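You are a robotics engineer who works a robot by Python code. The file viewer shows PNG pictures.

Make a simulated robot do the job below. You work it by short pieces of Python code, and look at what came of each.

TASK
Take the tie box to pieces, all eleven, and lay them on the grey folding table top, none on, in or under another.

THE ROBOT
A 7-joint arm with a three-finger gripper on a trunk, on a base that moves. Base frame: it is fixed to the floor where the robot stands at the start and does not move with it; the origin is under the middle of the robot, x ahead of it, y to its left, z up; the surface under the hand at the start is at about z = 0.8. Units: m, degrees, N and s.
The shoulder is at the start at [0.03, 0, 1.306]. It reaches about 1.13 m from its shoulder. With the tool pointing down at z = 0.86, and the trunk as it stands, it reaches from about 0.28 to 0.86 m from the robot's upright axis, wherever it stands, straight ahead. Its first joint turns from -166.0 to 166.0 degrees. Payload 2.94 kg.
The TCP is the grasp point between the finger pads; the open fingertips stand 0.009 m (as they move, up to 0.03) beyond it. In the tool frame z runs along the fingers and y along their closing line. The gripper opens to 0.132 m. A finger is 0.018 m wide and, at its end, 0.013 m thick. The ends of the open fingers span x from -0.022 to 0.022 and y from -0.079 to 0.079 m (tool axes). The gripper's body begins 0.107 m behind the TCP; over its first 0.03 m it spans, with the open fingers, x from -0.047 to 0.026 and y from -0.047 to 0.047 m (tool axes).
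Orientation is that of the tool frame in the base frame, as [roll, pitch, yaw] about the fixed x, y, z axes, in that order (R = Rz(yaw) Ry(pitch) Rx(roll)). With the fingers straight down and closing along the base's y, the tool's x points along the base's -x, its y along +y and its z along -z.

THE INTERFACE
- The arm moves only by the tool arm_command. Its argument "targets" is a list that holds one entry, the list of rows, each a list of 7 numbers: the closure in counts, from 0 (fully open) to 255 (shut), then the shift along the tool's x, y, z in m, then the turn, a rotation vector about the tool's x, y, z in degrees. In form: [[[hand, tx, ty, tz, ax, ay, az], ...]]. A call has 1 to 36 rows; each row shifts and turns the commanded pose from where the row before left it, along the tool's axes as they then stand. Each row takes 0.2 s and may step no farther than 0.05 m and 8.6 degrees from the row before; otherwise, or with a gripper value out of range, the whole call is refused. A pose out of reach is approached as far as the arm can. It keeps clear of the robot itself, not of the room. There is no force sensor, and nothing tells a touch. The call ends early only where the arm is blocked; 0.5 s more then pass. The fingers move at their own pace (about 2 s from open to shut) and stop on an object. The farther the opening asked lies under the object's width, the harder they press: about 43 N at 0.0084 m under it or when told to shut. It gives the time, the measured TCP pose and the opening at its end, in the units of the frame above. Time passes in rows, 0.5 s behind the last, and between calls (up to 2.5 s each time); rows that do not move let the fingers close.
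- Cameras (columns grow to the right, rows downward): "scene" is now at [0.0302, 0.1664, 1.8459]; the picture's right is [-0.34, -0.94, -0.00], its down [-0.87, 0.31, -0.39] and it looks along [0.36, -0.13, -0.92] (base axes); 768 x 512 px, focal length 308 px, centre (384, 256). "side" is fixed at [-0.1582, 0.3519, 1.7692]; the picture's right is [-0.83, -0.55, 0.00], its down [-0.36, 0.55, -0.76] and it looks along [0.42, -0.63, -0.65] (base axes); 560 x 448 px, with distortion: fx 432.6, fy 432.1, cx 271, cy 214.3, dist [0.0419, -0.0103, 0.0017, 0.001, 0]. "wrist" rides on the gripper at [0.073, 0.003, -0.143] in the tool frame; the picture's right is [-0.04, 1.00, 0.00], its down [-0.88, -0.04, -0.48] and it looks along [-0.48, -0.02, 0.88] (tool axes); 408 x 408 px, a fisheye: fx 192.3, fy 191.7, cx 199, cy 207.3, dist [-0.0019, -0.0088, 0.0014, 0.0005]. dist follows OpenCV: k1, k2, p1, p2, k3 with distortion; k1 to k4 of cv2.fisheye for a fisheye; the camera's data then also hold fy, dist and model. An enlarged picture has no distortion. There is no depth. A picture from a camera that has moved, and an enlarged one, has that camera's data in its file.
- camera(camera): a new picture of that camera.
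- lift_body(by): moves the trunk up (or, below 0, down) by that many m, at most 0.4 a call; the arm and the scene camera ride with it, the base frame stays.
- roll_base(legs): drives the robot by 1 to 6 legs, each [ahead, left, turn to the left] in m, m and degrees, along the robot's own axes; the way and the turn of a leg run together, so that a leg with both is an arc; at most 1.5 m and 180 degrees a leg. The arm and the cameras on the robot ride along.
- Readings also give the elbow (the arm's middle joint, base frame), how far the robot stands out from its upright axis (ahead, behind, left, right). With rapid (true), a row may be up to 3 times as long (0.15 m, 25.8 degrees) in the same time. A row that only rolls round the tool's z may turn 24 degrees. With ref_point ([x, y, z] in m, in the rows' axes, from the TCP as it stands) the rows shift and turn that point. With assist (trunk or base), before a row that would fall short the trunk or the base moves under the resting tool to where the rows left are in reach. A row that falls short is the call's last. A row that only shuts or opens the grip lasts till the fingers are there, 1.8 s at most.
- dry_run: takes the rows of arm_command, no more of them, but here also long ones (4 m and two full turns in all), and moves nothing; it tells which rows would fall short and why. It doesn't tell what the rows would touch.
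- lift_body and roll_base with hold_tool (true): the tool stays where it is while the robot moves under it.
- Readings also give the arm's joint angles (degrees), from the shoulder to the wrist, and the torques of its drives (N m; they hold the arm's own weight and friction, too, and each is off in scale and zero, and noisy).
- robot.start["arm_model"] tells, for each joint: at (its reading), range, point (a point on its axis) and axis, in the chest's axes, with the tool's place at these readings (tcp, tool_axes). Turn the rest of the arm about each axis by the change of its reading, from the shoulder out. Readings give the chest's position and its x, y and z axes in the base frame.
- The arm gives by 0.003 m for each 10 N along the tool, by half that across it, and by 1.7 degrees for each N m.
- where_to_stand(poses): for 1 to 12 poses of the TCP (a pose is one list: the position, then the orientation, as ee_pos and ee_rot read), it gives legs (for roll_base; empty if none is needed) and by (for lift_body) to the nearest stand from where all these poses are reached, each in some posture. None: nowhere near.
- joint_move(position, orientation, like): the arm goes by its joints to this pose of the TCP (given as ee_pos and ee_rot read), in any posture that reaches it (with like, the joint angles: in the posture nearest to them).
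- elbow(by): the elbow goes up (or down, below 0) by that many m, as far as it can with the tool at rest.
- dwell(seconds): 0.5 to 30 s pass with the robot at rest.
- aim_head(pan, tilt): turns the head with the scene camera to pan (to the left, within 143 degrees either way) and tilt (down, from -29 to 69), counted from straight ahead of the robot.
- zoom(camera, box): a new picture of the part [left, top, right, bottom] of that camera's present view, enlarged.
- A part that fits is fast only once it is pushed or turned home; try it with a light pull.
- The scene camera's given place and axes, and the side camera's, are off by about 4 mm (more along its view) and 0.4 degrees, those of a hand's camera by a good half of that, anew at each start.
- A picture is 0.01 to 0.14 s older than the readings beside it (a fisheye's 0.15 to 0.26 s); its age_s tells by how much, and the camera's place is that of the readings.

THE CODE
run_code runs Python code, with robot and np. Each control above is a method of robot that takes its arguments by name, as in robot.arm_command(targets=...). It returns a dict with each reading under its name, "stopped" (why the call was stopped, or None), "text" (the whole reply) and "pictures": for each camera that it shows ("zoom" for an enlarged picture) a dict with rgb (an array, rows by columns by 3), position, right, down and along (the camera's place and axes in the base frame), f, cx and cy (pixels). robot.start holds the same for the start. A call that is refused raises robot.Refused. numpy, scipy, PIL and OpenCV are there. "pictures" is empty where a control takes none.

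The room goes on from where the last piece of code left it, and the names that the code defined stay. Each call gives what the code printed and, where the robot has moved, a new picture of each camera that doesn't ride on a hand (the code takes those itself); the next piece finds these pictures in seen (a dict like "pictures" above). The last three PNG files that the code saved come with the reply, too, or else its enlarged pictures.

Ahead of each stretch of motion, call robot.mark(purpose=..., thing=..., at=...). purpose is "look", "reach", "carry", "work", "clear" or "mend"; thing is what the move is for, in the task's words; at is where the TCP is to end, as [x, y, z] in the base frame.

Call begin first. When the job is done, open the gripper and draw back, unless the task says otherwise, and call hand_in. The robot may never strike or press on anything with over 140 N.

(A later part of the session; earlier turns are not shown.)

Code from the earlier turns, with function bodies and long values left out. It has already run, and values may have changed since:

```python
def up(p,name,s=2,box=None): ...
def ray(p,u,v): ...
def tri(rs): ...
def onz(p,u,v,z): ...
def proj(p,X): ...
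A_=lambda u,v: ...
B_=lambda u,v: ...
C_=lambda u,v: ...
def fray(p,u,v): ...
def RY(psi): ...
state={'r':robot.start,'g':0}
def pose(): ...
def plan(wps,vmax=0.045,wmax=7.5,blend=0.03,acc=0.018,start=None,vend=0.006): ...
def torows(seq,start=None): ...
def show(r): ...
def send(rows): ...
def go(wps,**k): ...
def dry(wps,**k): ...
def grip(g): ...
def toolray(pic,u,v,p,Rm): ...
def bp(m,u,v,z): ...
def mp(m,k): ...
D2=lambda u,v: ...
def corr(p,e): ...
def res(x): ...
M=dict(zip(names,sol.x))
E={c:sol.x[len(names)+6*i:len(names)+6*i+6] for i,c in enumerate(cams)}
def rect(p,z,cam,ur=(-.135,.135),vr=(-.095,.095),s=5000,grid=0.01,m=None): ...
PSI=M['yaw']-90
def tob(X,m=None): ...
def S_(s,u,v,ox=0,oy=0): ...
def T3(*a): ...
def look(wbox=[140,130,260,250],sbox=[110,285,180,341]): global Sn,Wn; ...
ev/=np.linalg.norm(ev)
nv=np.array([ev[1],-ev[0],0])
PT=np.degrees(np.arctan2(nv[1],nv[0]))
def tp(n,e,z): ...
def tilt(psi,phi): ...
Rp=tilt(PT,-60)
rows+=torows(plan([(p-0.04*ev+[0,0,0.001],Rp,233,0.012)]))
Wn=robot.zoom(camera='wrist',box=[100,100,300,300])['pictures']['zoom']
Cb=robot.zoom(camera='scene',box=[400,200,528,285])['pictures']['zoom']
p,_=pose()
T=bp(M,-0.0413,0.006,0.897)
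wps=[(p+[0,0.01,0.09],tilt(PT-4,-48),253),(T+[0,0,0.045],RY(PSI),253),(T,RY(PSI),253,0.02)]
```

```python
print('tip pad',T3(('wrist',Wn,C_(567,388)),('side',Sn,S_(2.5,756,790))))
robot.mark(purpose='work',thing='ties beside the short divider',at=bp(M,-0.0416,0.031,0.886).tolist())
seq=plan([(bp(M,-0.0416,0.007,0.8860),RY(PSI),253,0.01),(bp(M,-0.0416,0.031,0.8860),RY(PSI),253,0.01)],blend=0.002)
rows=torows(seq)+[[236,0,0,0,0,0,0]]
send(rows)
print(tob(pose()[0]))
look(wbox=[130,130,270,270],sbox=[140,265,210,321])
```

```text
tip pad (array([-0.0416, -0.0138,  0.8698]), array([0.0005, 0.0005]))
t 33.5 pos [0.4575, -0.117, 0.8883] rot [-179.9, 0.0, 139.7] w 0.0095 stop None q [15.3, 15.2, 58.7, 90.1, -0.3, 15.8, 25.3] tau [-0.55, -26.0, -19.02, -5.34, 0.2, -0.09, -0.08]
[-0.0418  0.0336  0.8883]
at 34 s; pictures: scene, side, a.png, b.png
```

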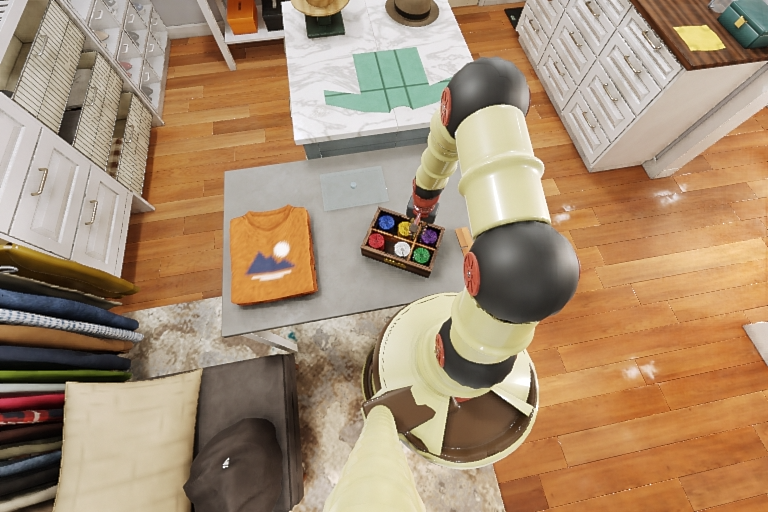

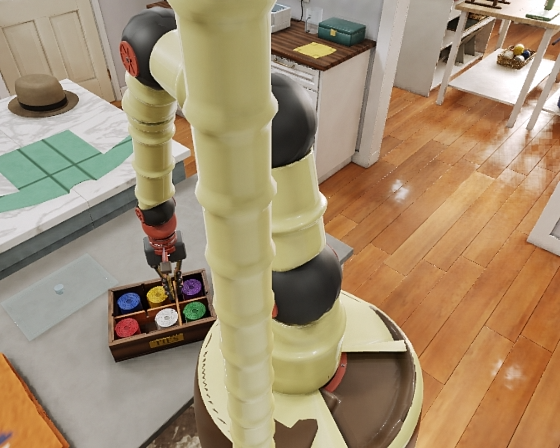

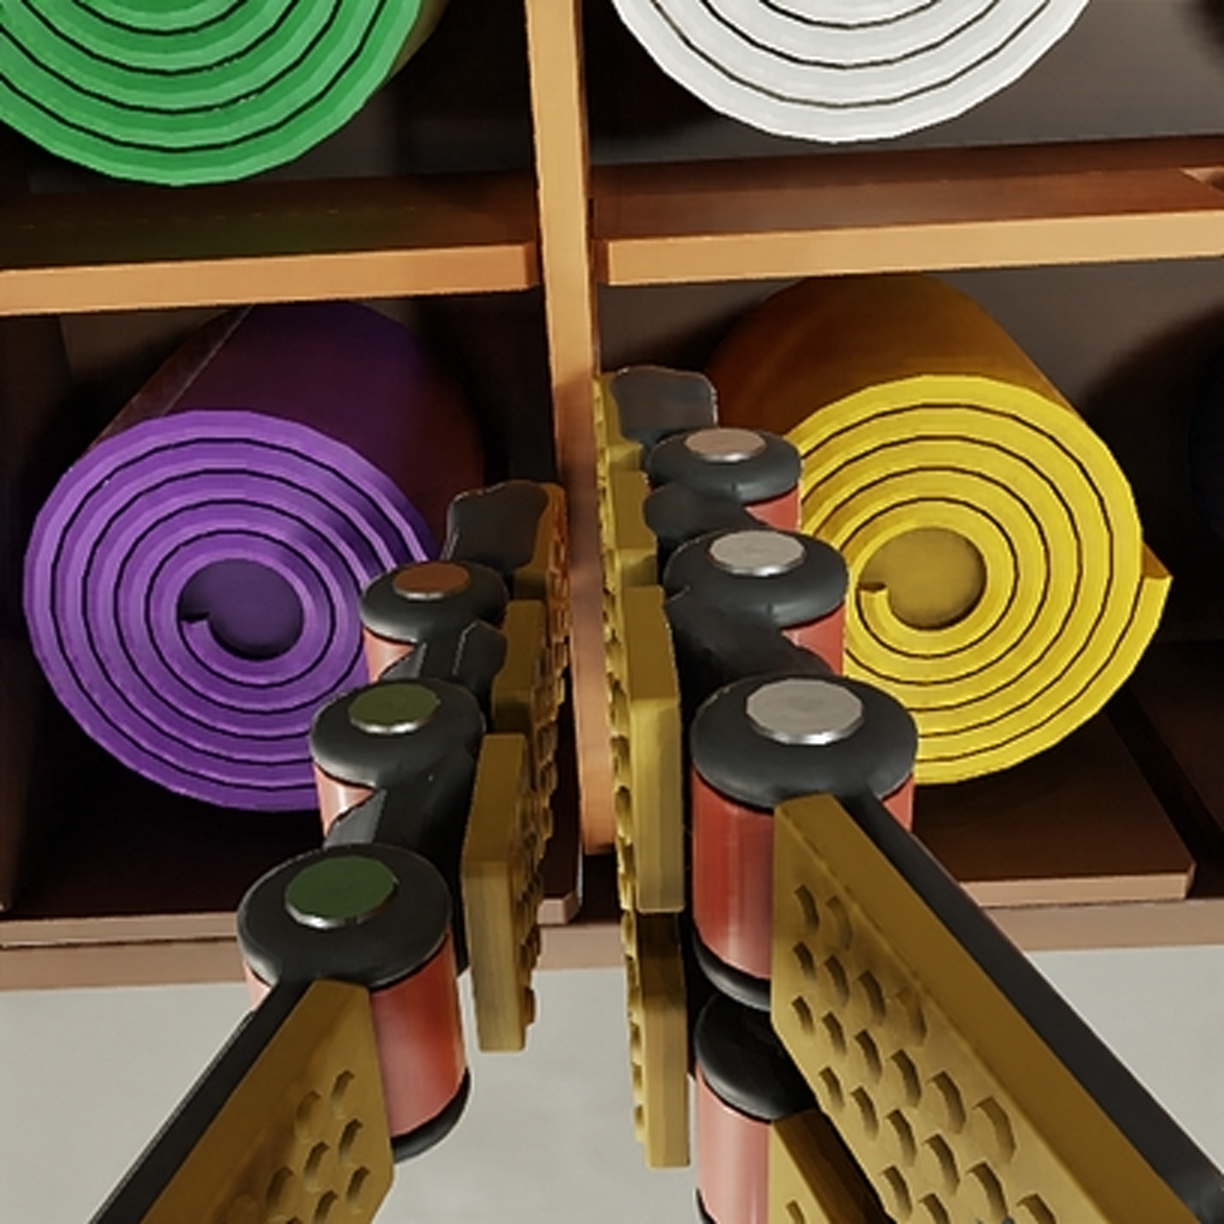

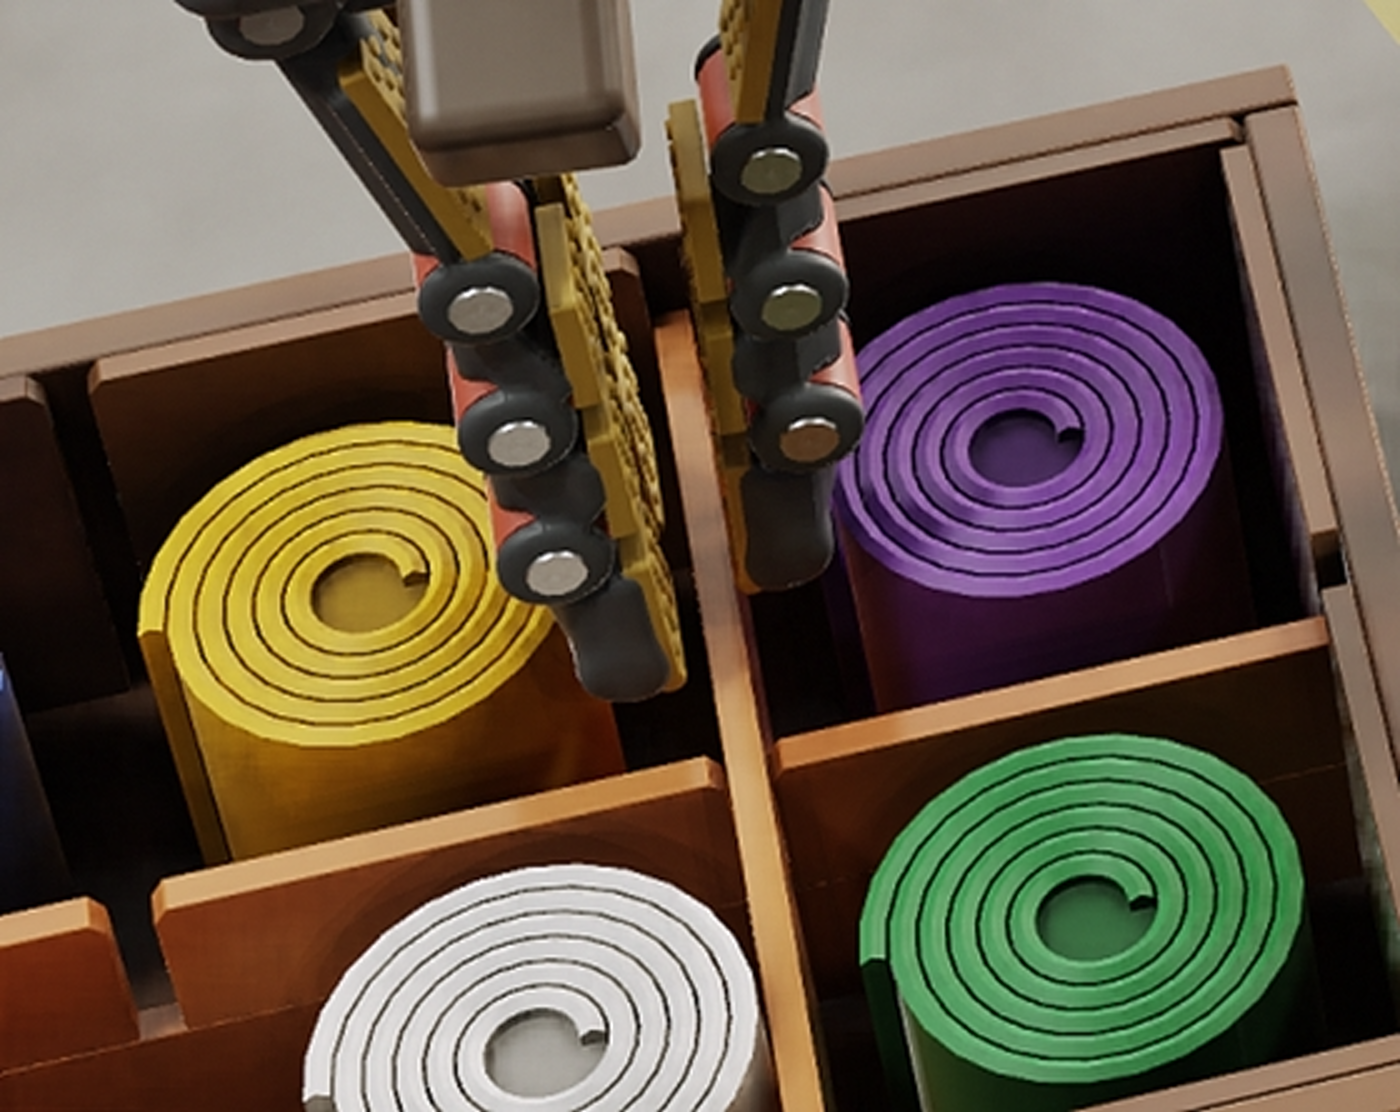

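```python
send([[229,0,0,0.002,0,0,0],[229,0,0,0,0,0,0],[229,0,0,0,0,0,0]])
print(tob(pose()[0]))
look(wbox=[130,130,270,270],sbox=[140,265,210,321])
```

```text
t 34.2 pos [0.4578, -0.1166, 0.8882] rot [-179.9, 0.2, 139.6] w 0.0132 stop None q [15.2, 15.2, 58.8, 90.1, -0.4, 15.6, 25.6] tau [0.27, -24.95, -17.42, -4.77, 0.09, -0.41, -0.05]
[-0.0413  0.0336  0.8882]
at 34 s; pictures: scene, side, a.png, b.png
```

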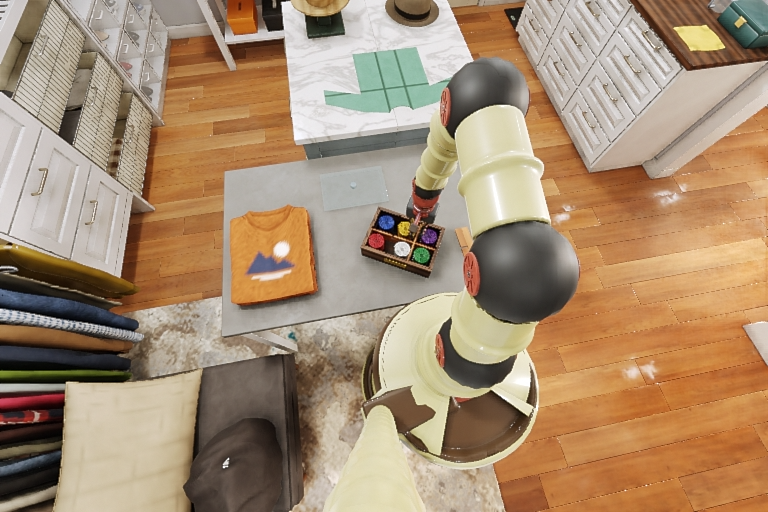

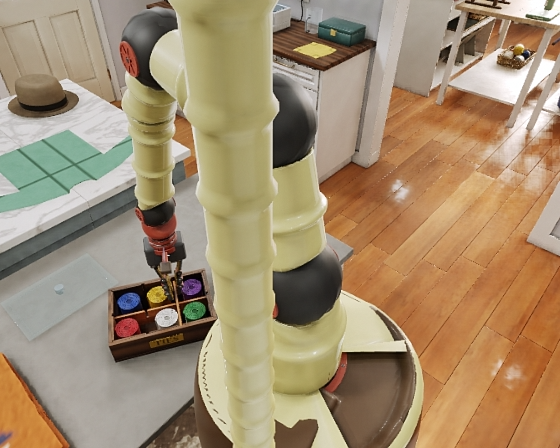

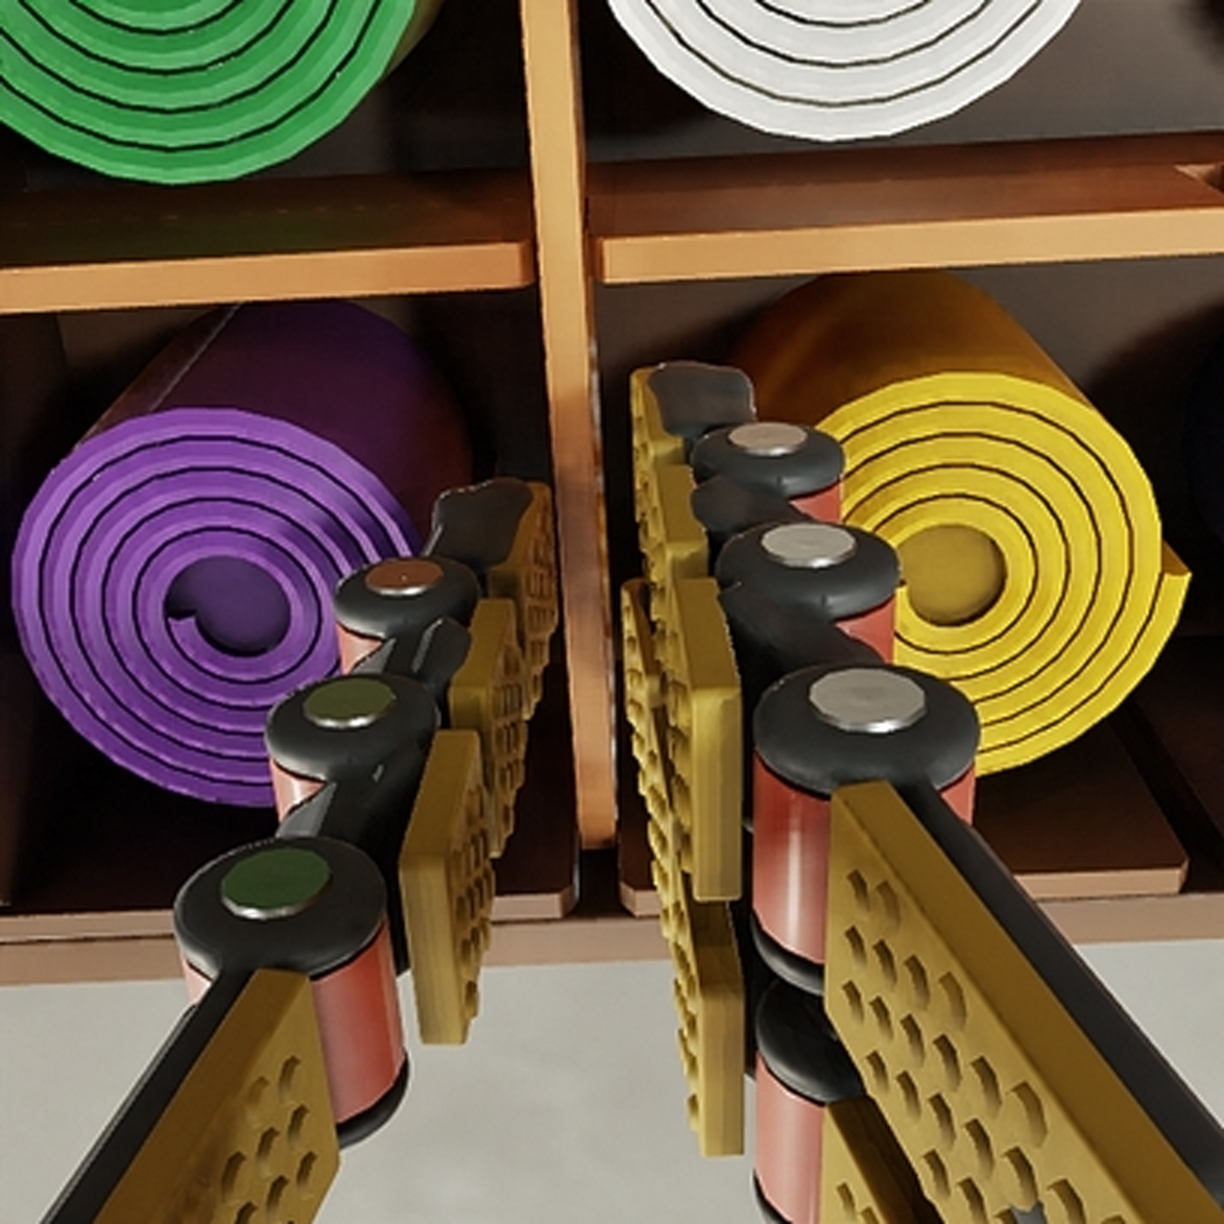

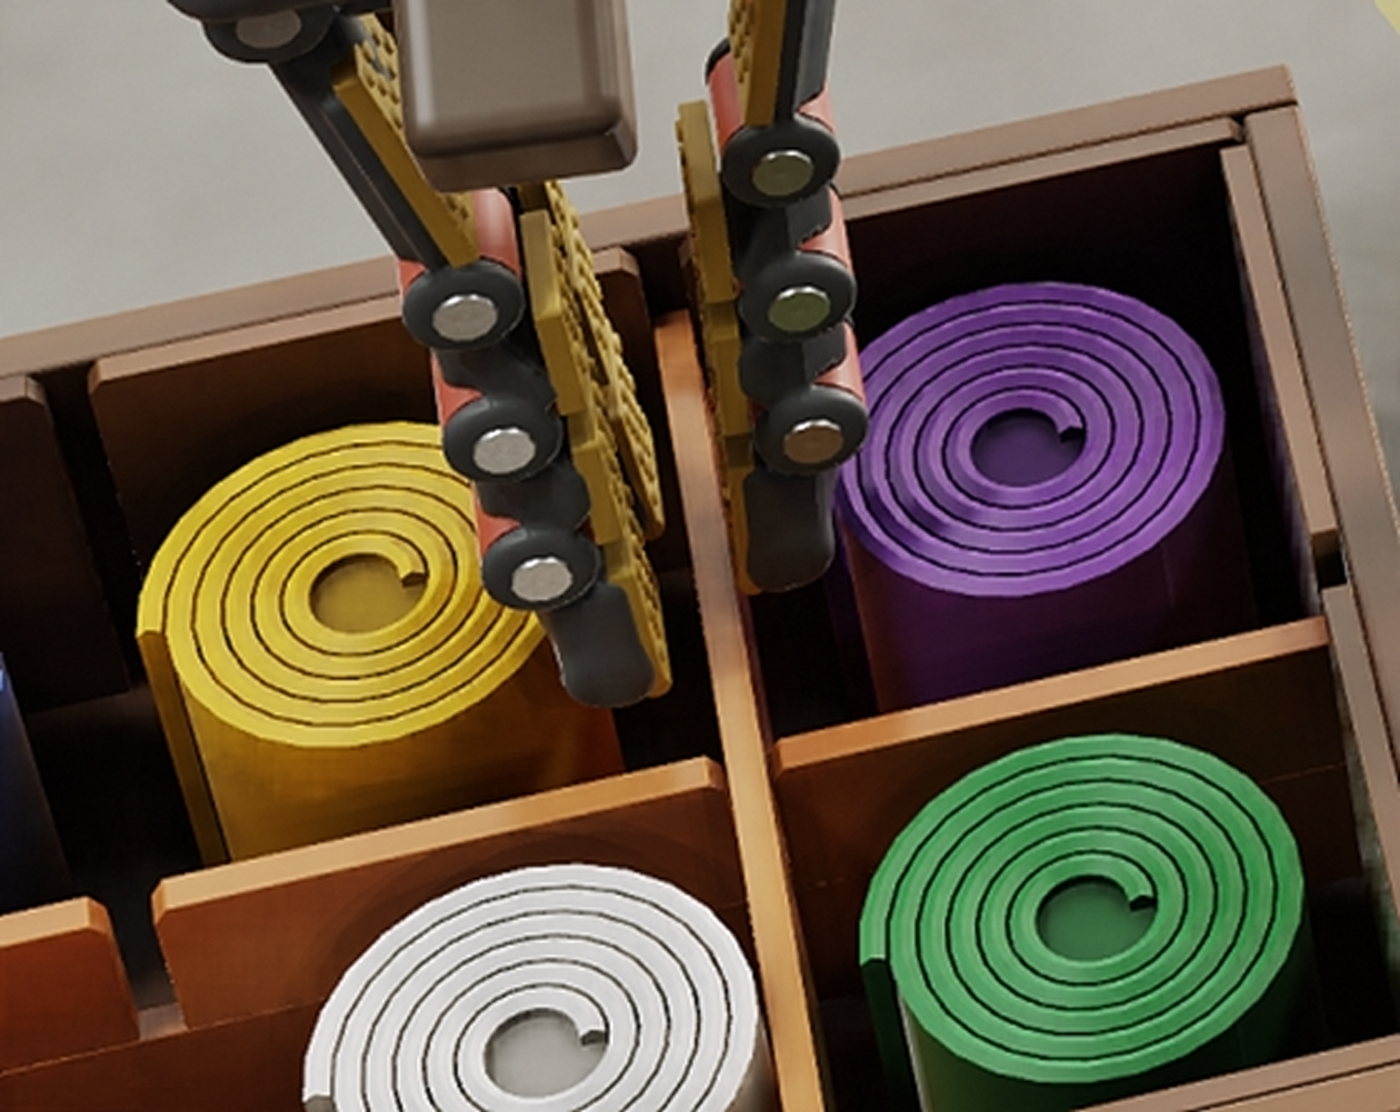

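```python
robot.mark(purpose='mend',thing='ties beside the short divider',at=bp(M,-0.0416,0.033,0.8855).tolist())
send([[251,0,-0.0004,-0.0005,0,0,0],[251,0,0,0,0,0,0],[251,0,0,0,0,0,0]])
print(tob(pose()[0]))
look(wbox=[130,130,270,270],sbox=[140,265,210,321])
```

```text
t 35.4 pos [0.4557, -0.1163, 0.8862] rot [-179.9, 0.0, 140.1] w 0.0001 stop None q [15.3, 15.3, 58.9, 90.2, -0.4, 15.3, 24.9] tau [-0.3, -27.75, -20.95, -5.63, 0.2, -0.05, -0.1]
[-0.0424  0.0318  0.8862]
at 35 s; pictures: scene, side, a.png, b.png
```

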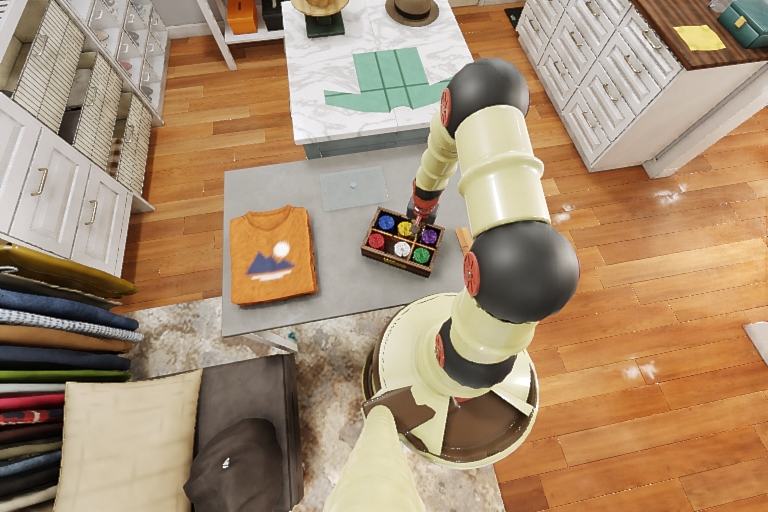

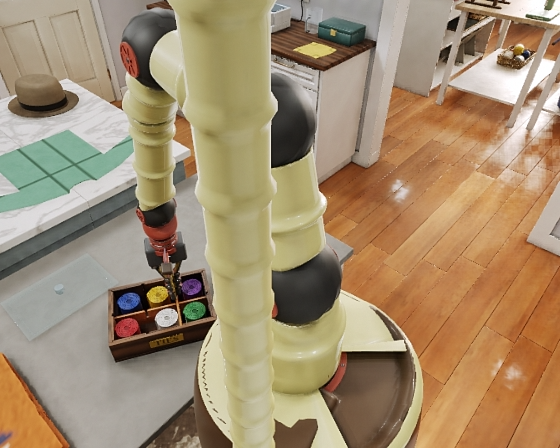

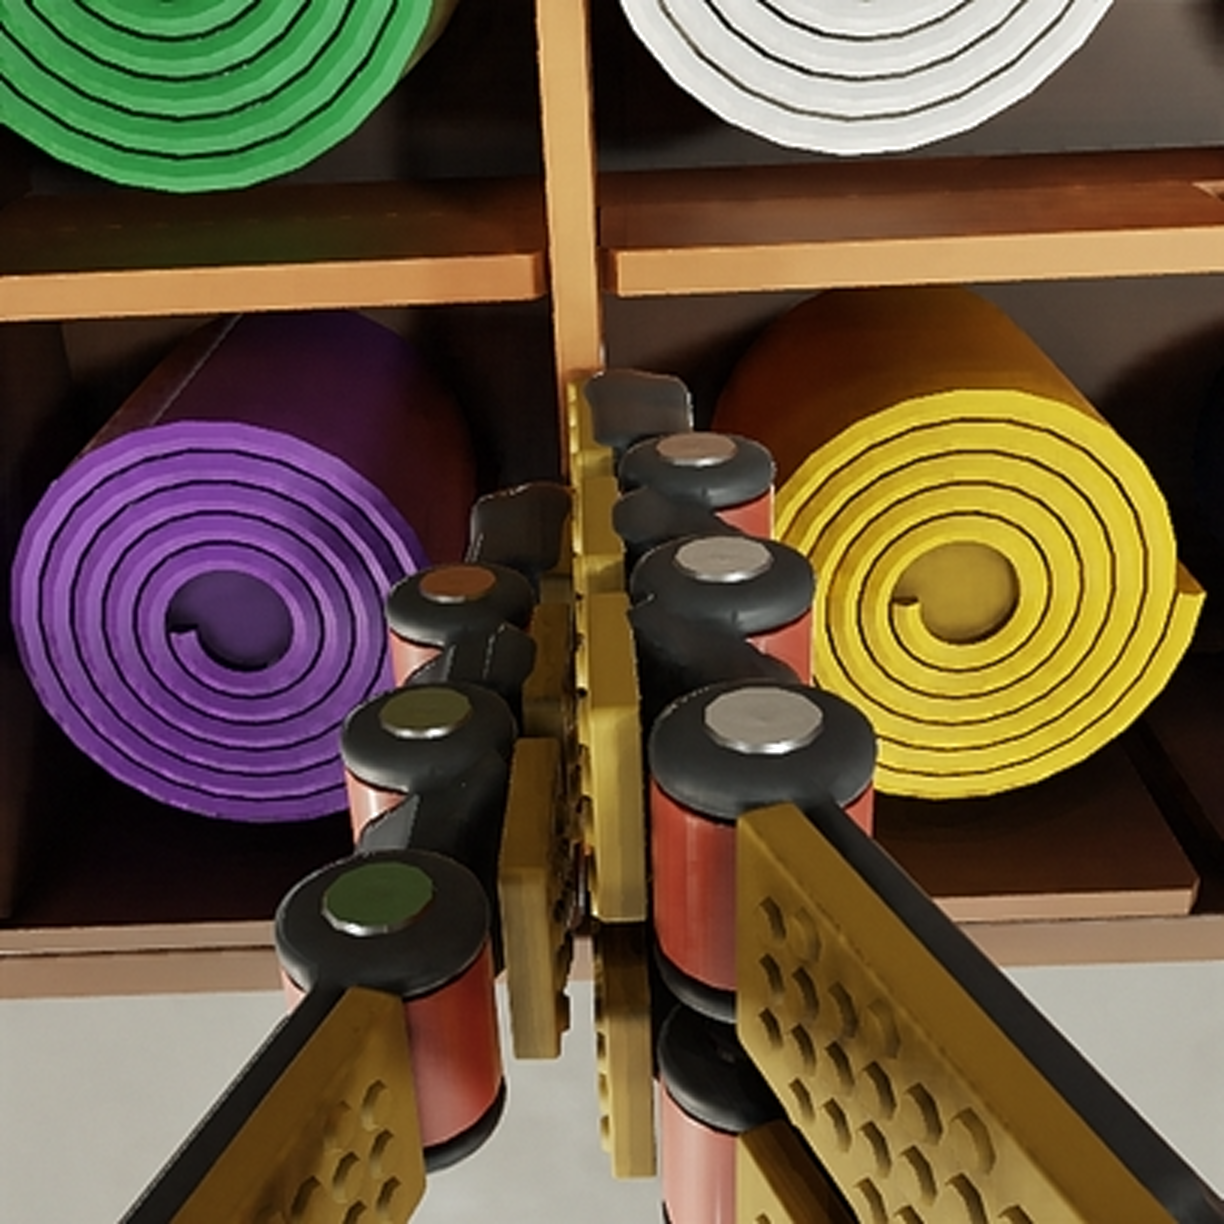

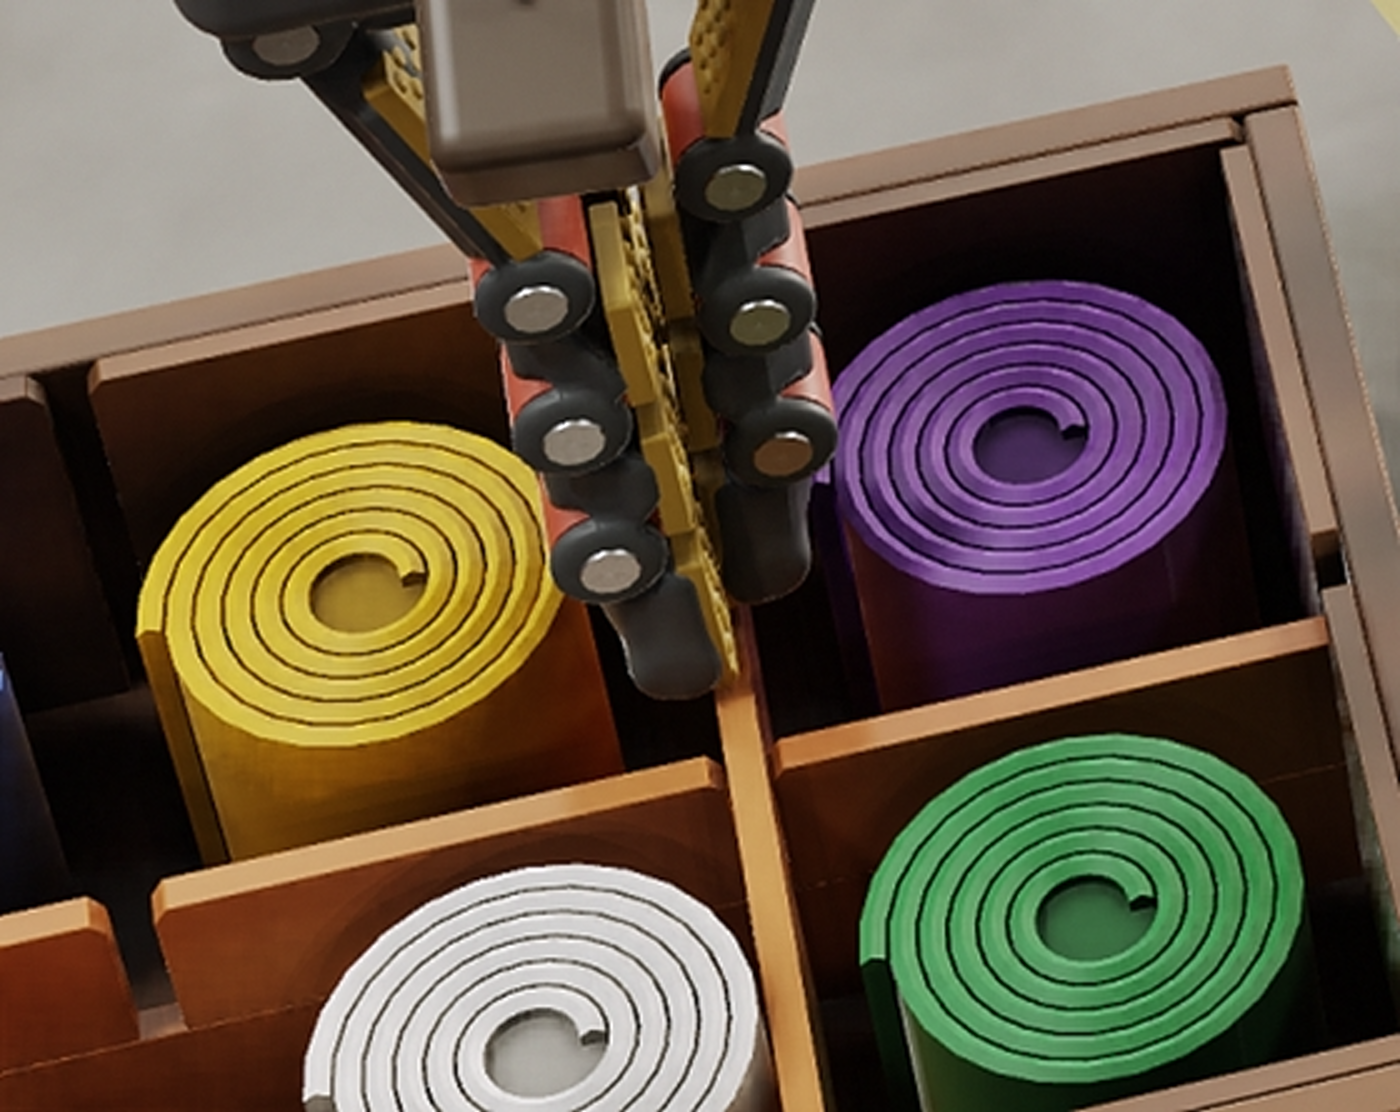

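```python
robot.mark(purpose='work',thing='ties beside the short divider',at=bp(M,-0.042,0.032,0.8856).tolist())
send([[232,0,0.0002,0.0007,0,0,0],[232,0,0,0,0,0,0],[232,0,0,0,0,0,0]])
print(tob(pose()[0]))
look(wbox=[130,130,270,270],sbox=[140,265,210,321])
```

```text
t 36.8 pos [0.4555, -0.1153, 0.8845] rot [-179.8, 0.0, 140.1] w 0.0117 stop None q [15.3, 15.4, 58.9, 90.1, -0.4, 15.3, 25.0] tau [-0.32, -28.78, -20.78, -6.03, 0.19, -0.16, -0.17]
[-0.0418  0.031   0.8845]
at 37 s; pictures: scene, side, a.png, b.png
```

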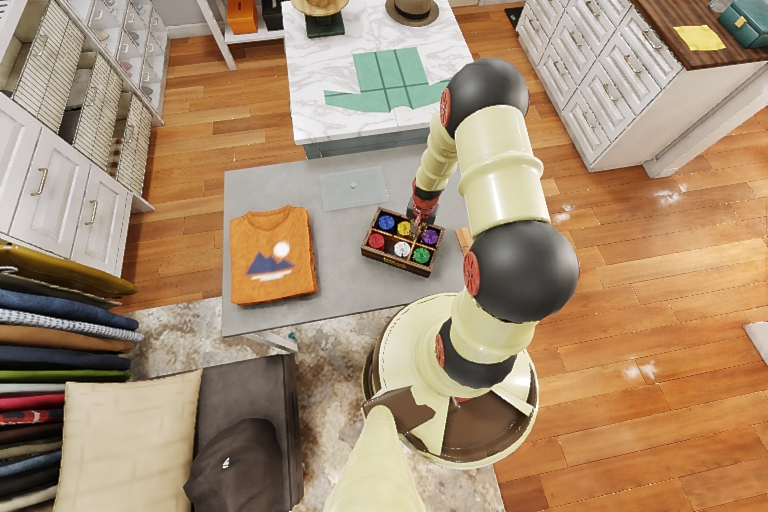

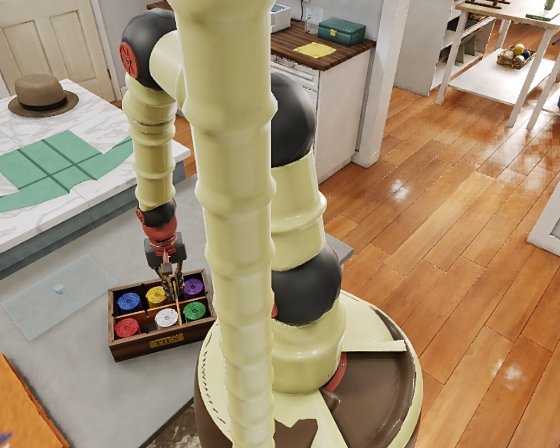

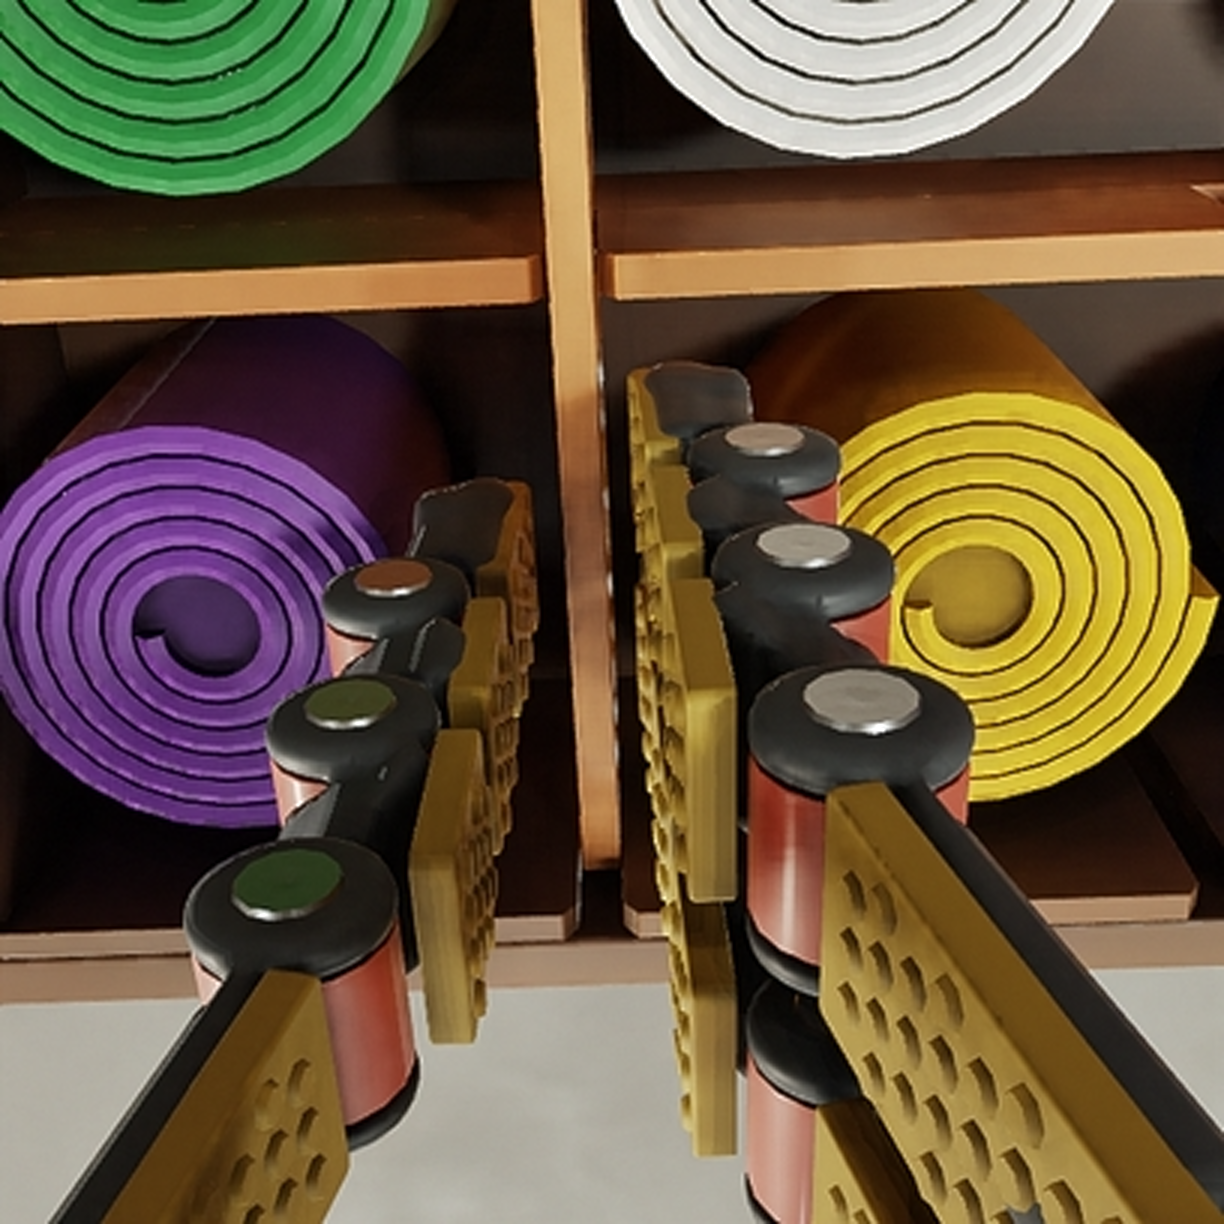

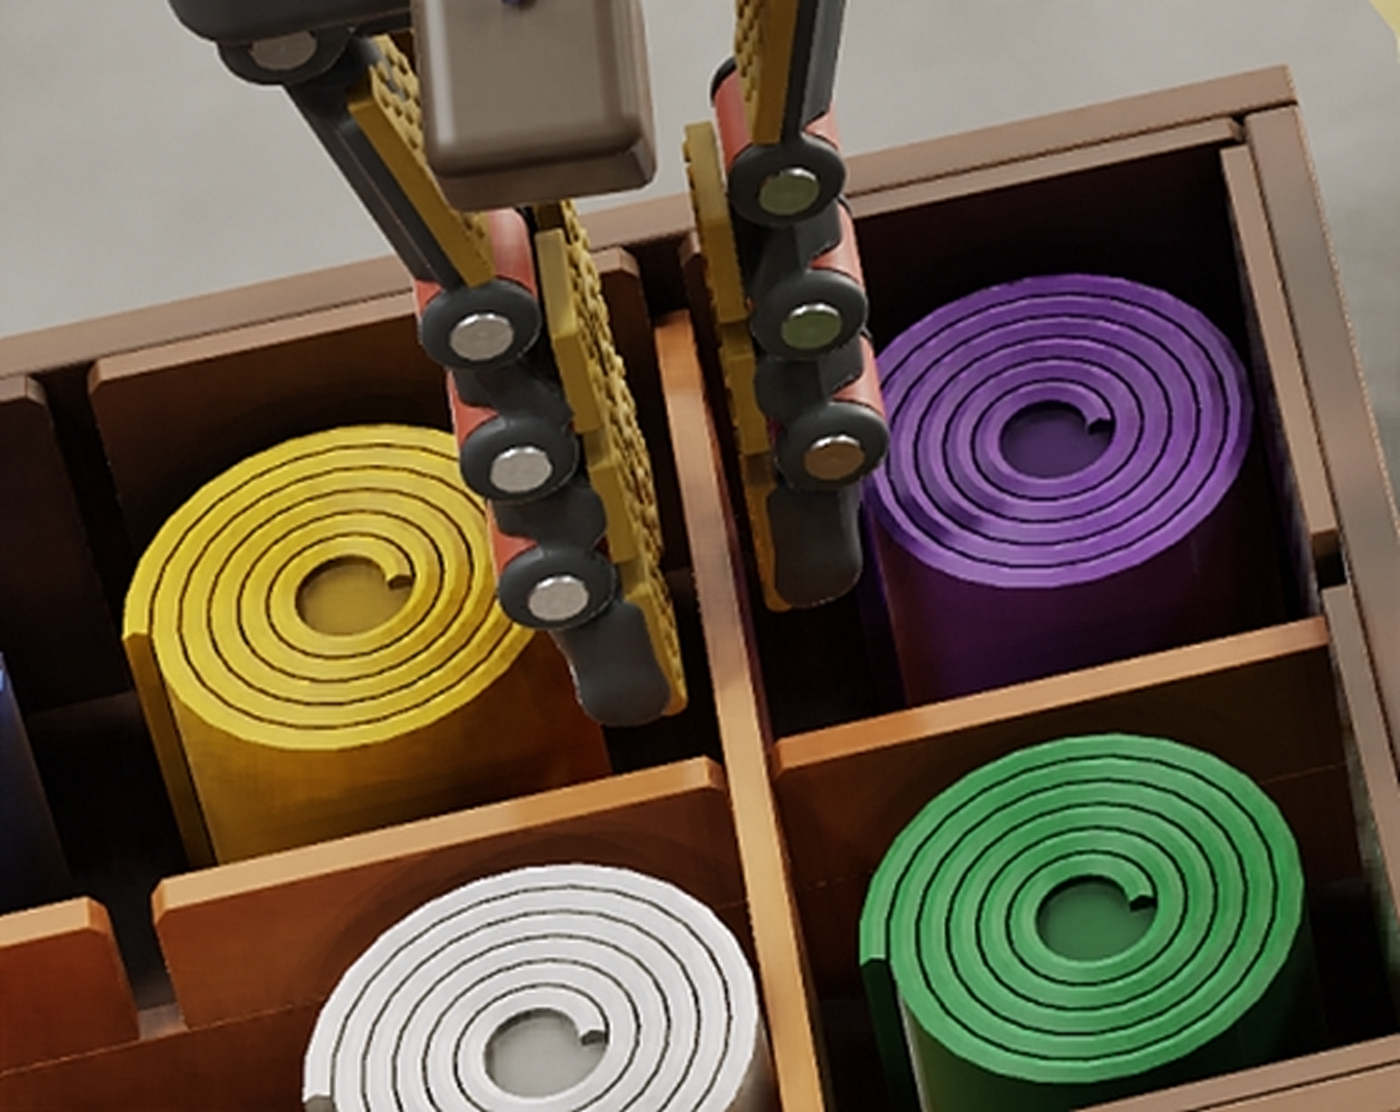

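```python
for uv in [(487,268),(601,241),(723,586),(604,609)]:
    X=onz(corr(Cb,E['scene']),*S_(1.5,*uv),M['z0']+0.004);print(X@nv,X@ev)
robot.mark(purpose='reach',thing='tie box second short divider',at=bp(M,-0.0415,0.031,0.8715).tolist())
send([[235,0,0.0004,0.005,0,0,0],[235,0,0,0.005,0,0,0],[235,0,0,0.0035,0,0,0],[235,0,0,0,0,0,0],[255,0,0,0,0,0,0]])
pg,Rg=pose();print(tob(pg))
look(wbox=[130,130,270,270],sbox=[140,265,210,321])
```

```text
0.4916914676450073 -0.1991176931118404
0.49538705848190656 -0.2500550402742416
0.3354837935035711 -0.25364449318207866
0.3346460652432973 -0.20383956439644202
t 38.4 pos [0.4575, -0.1139, 0.871] rot [-179.6, -0.2, 139.9] w 0.0046 stop None q [15.1, 17.3, 59.3, 88.7, -0.8, 14.6, 25.7] tau [-0.61, -29.17, -21.5, -6.28, 0.19, -0.45, -0.06]
[-0.0394  0.0316  0.871 ]
at 38 s; pictures: scene, side, a.png, b.png
```

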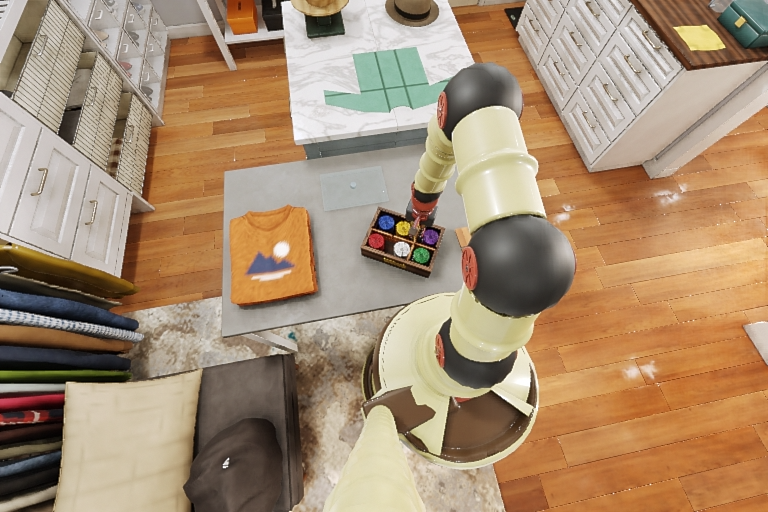

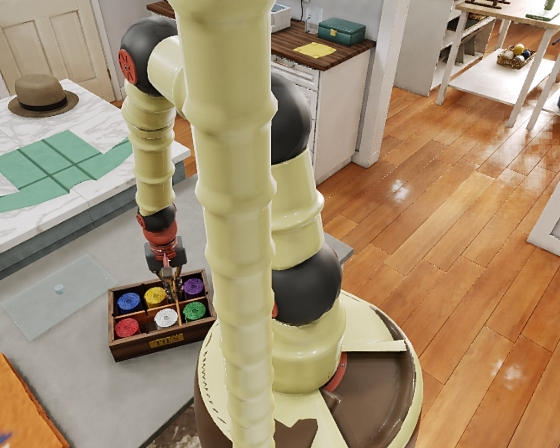

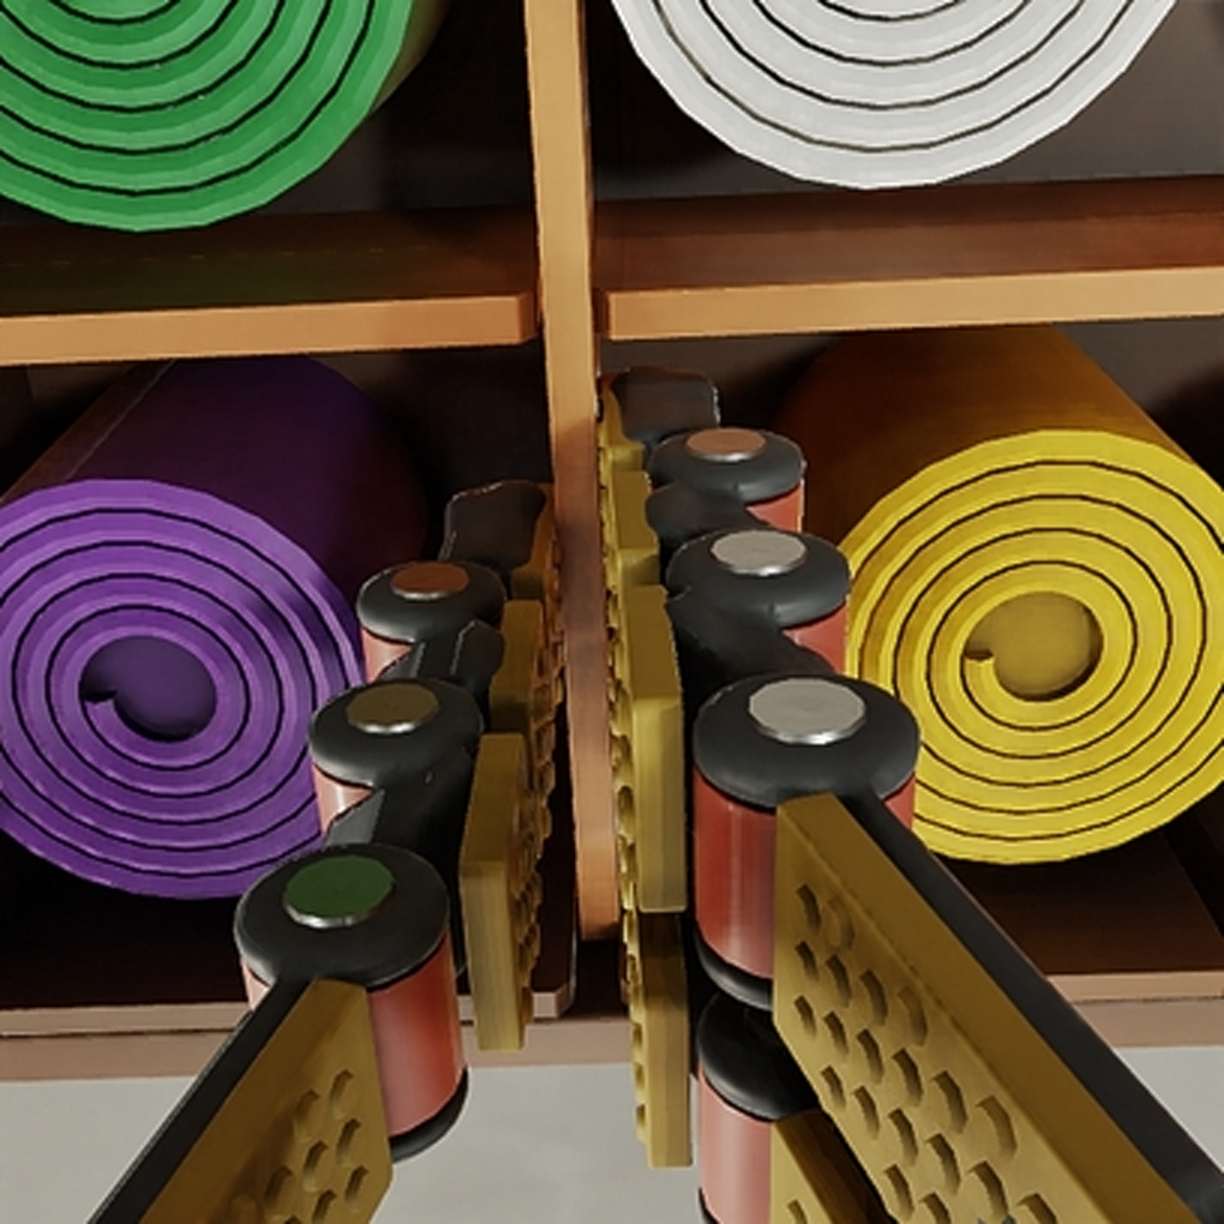

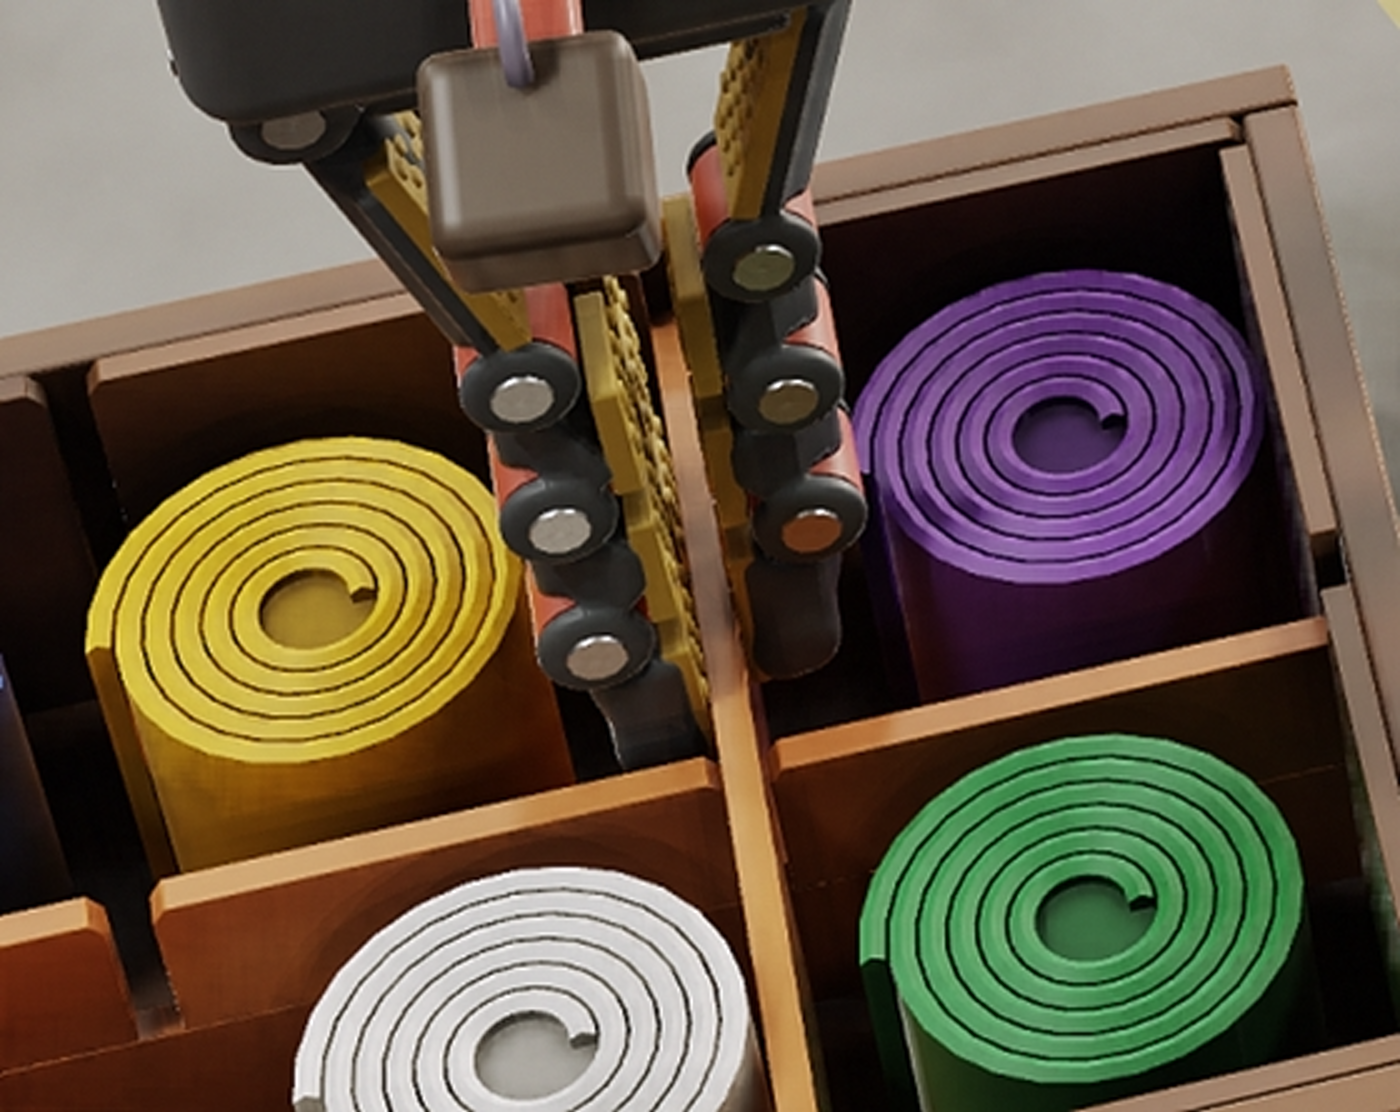

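```python
robot.mark(purpose='carry',thing='tie box second short divider',at=tp(0.4465,-0.335,0.8345).tolist())
go([(bp(M,-0.0405,0.0316,0.895),RY(PSI),255,0.012),(bp(M,-0.0405,0.0316,0.955),RY(PSI),255,0.025)])
look(wbox=[100,100,300,300],sbox=[100,245,225,345])
```

```text
6 rows
t 40.0 pos [0.4547, -0.115, 0.9564] rot [179.8, 0.1, 140.0] w 0.0046 stop None q [15.5, 7.1, 55.4, 96.0, 0.6, 21.2, 23.9] tau [-0.96, -25.65, -22.04, -7.54, 0.14, -0.08, -0.17]
at 40 s; pictures: scene, side, a.png, b.png
```

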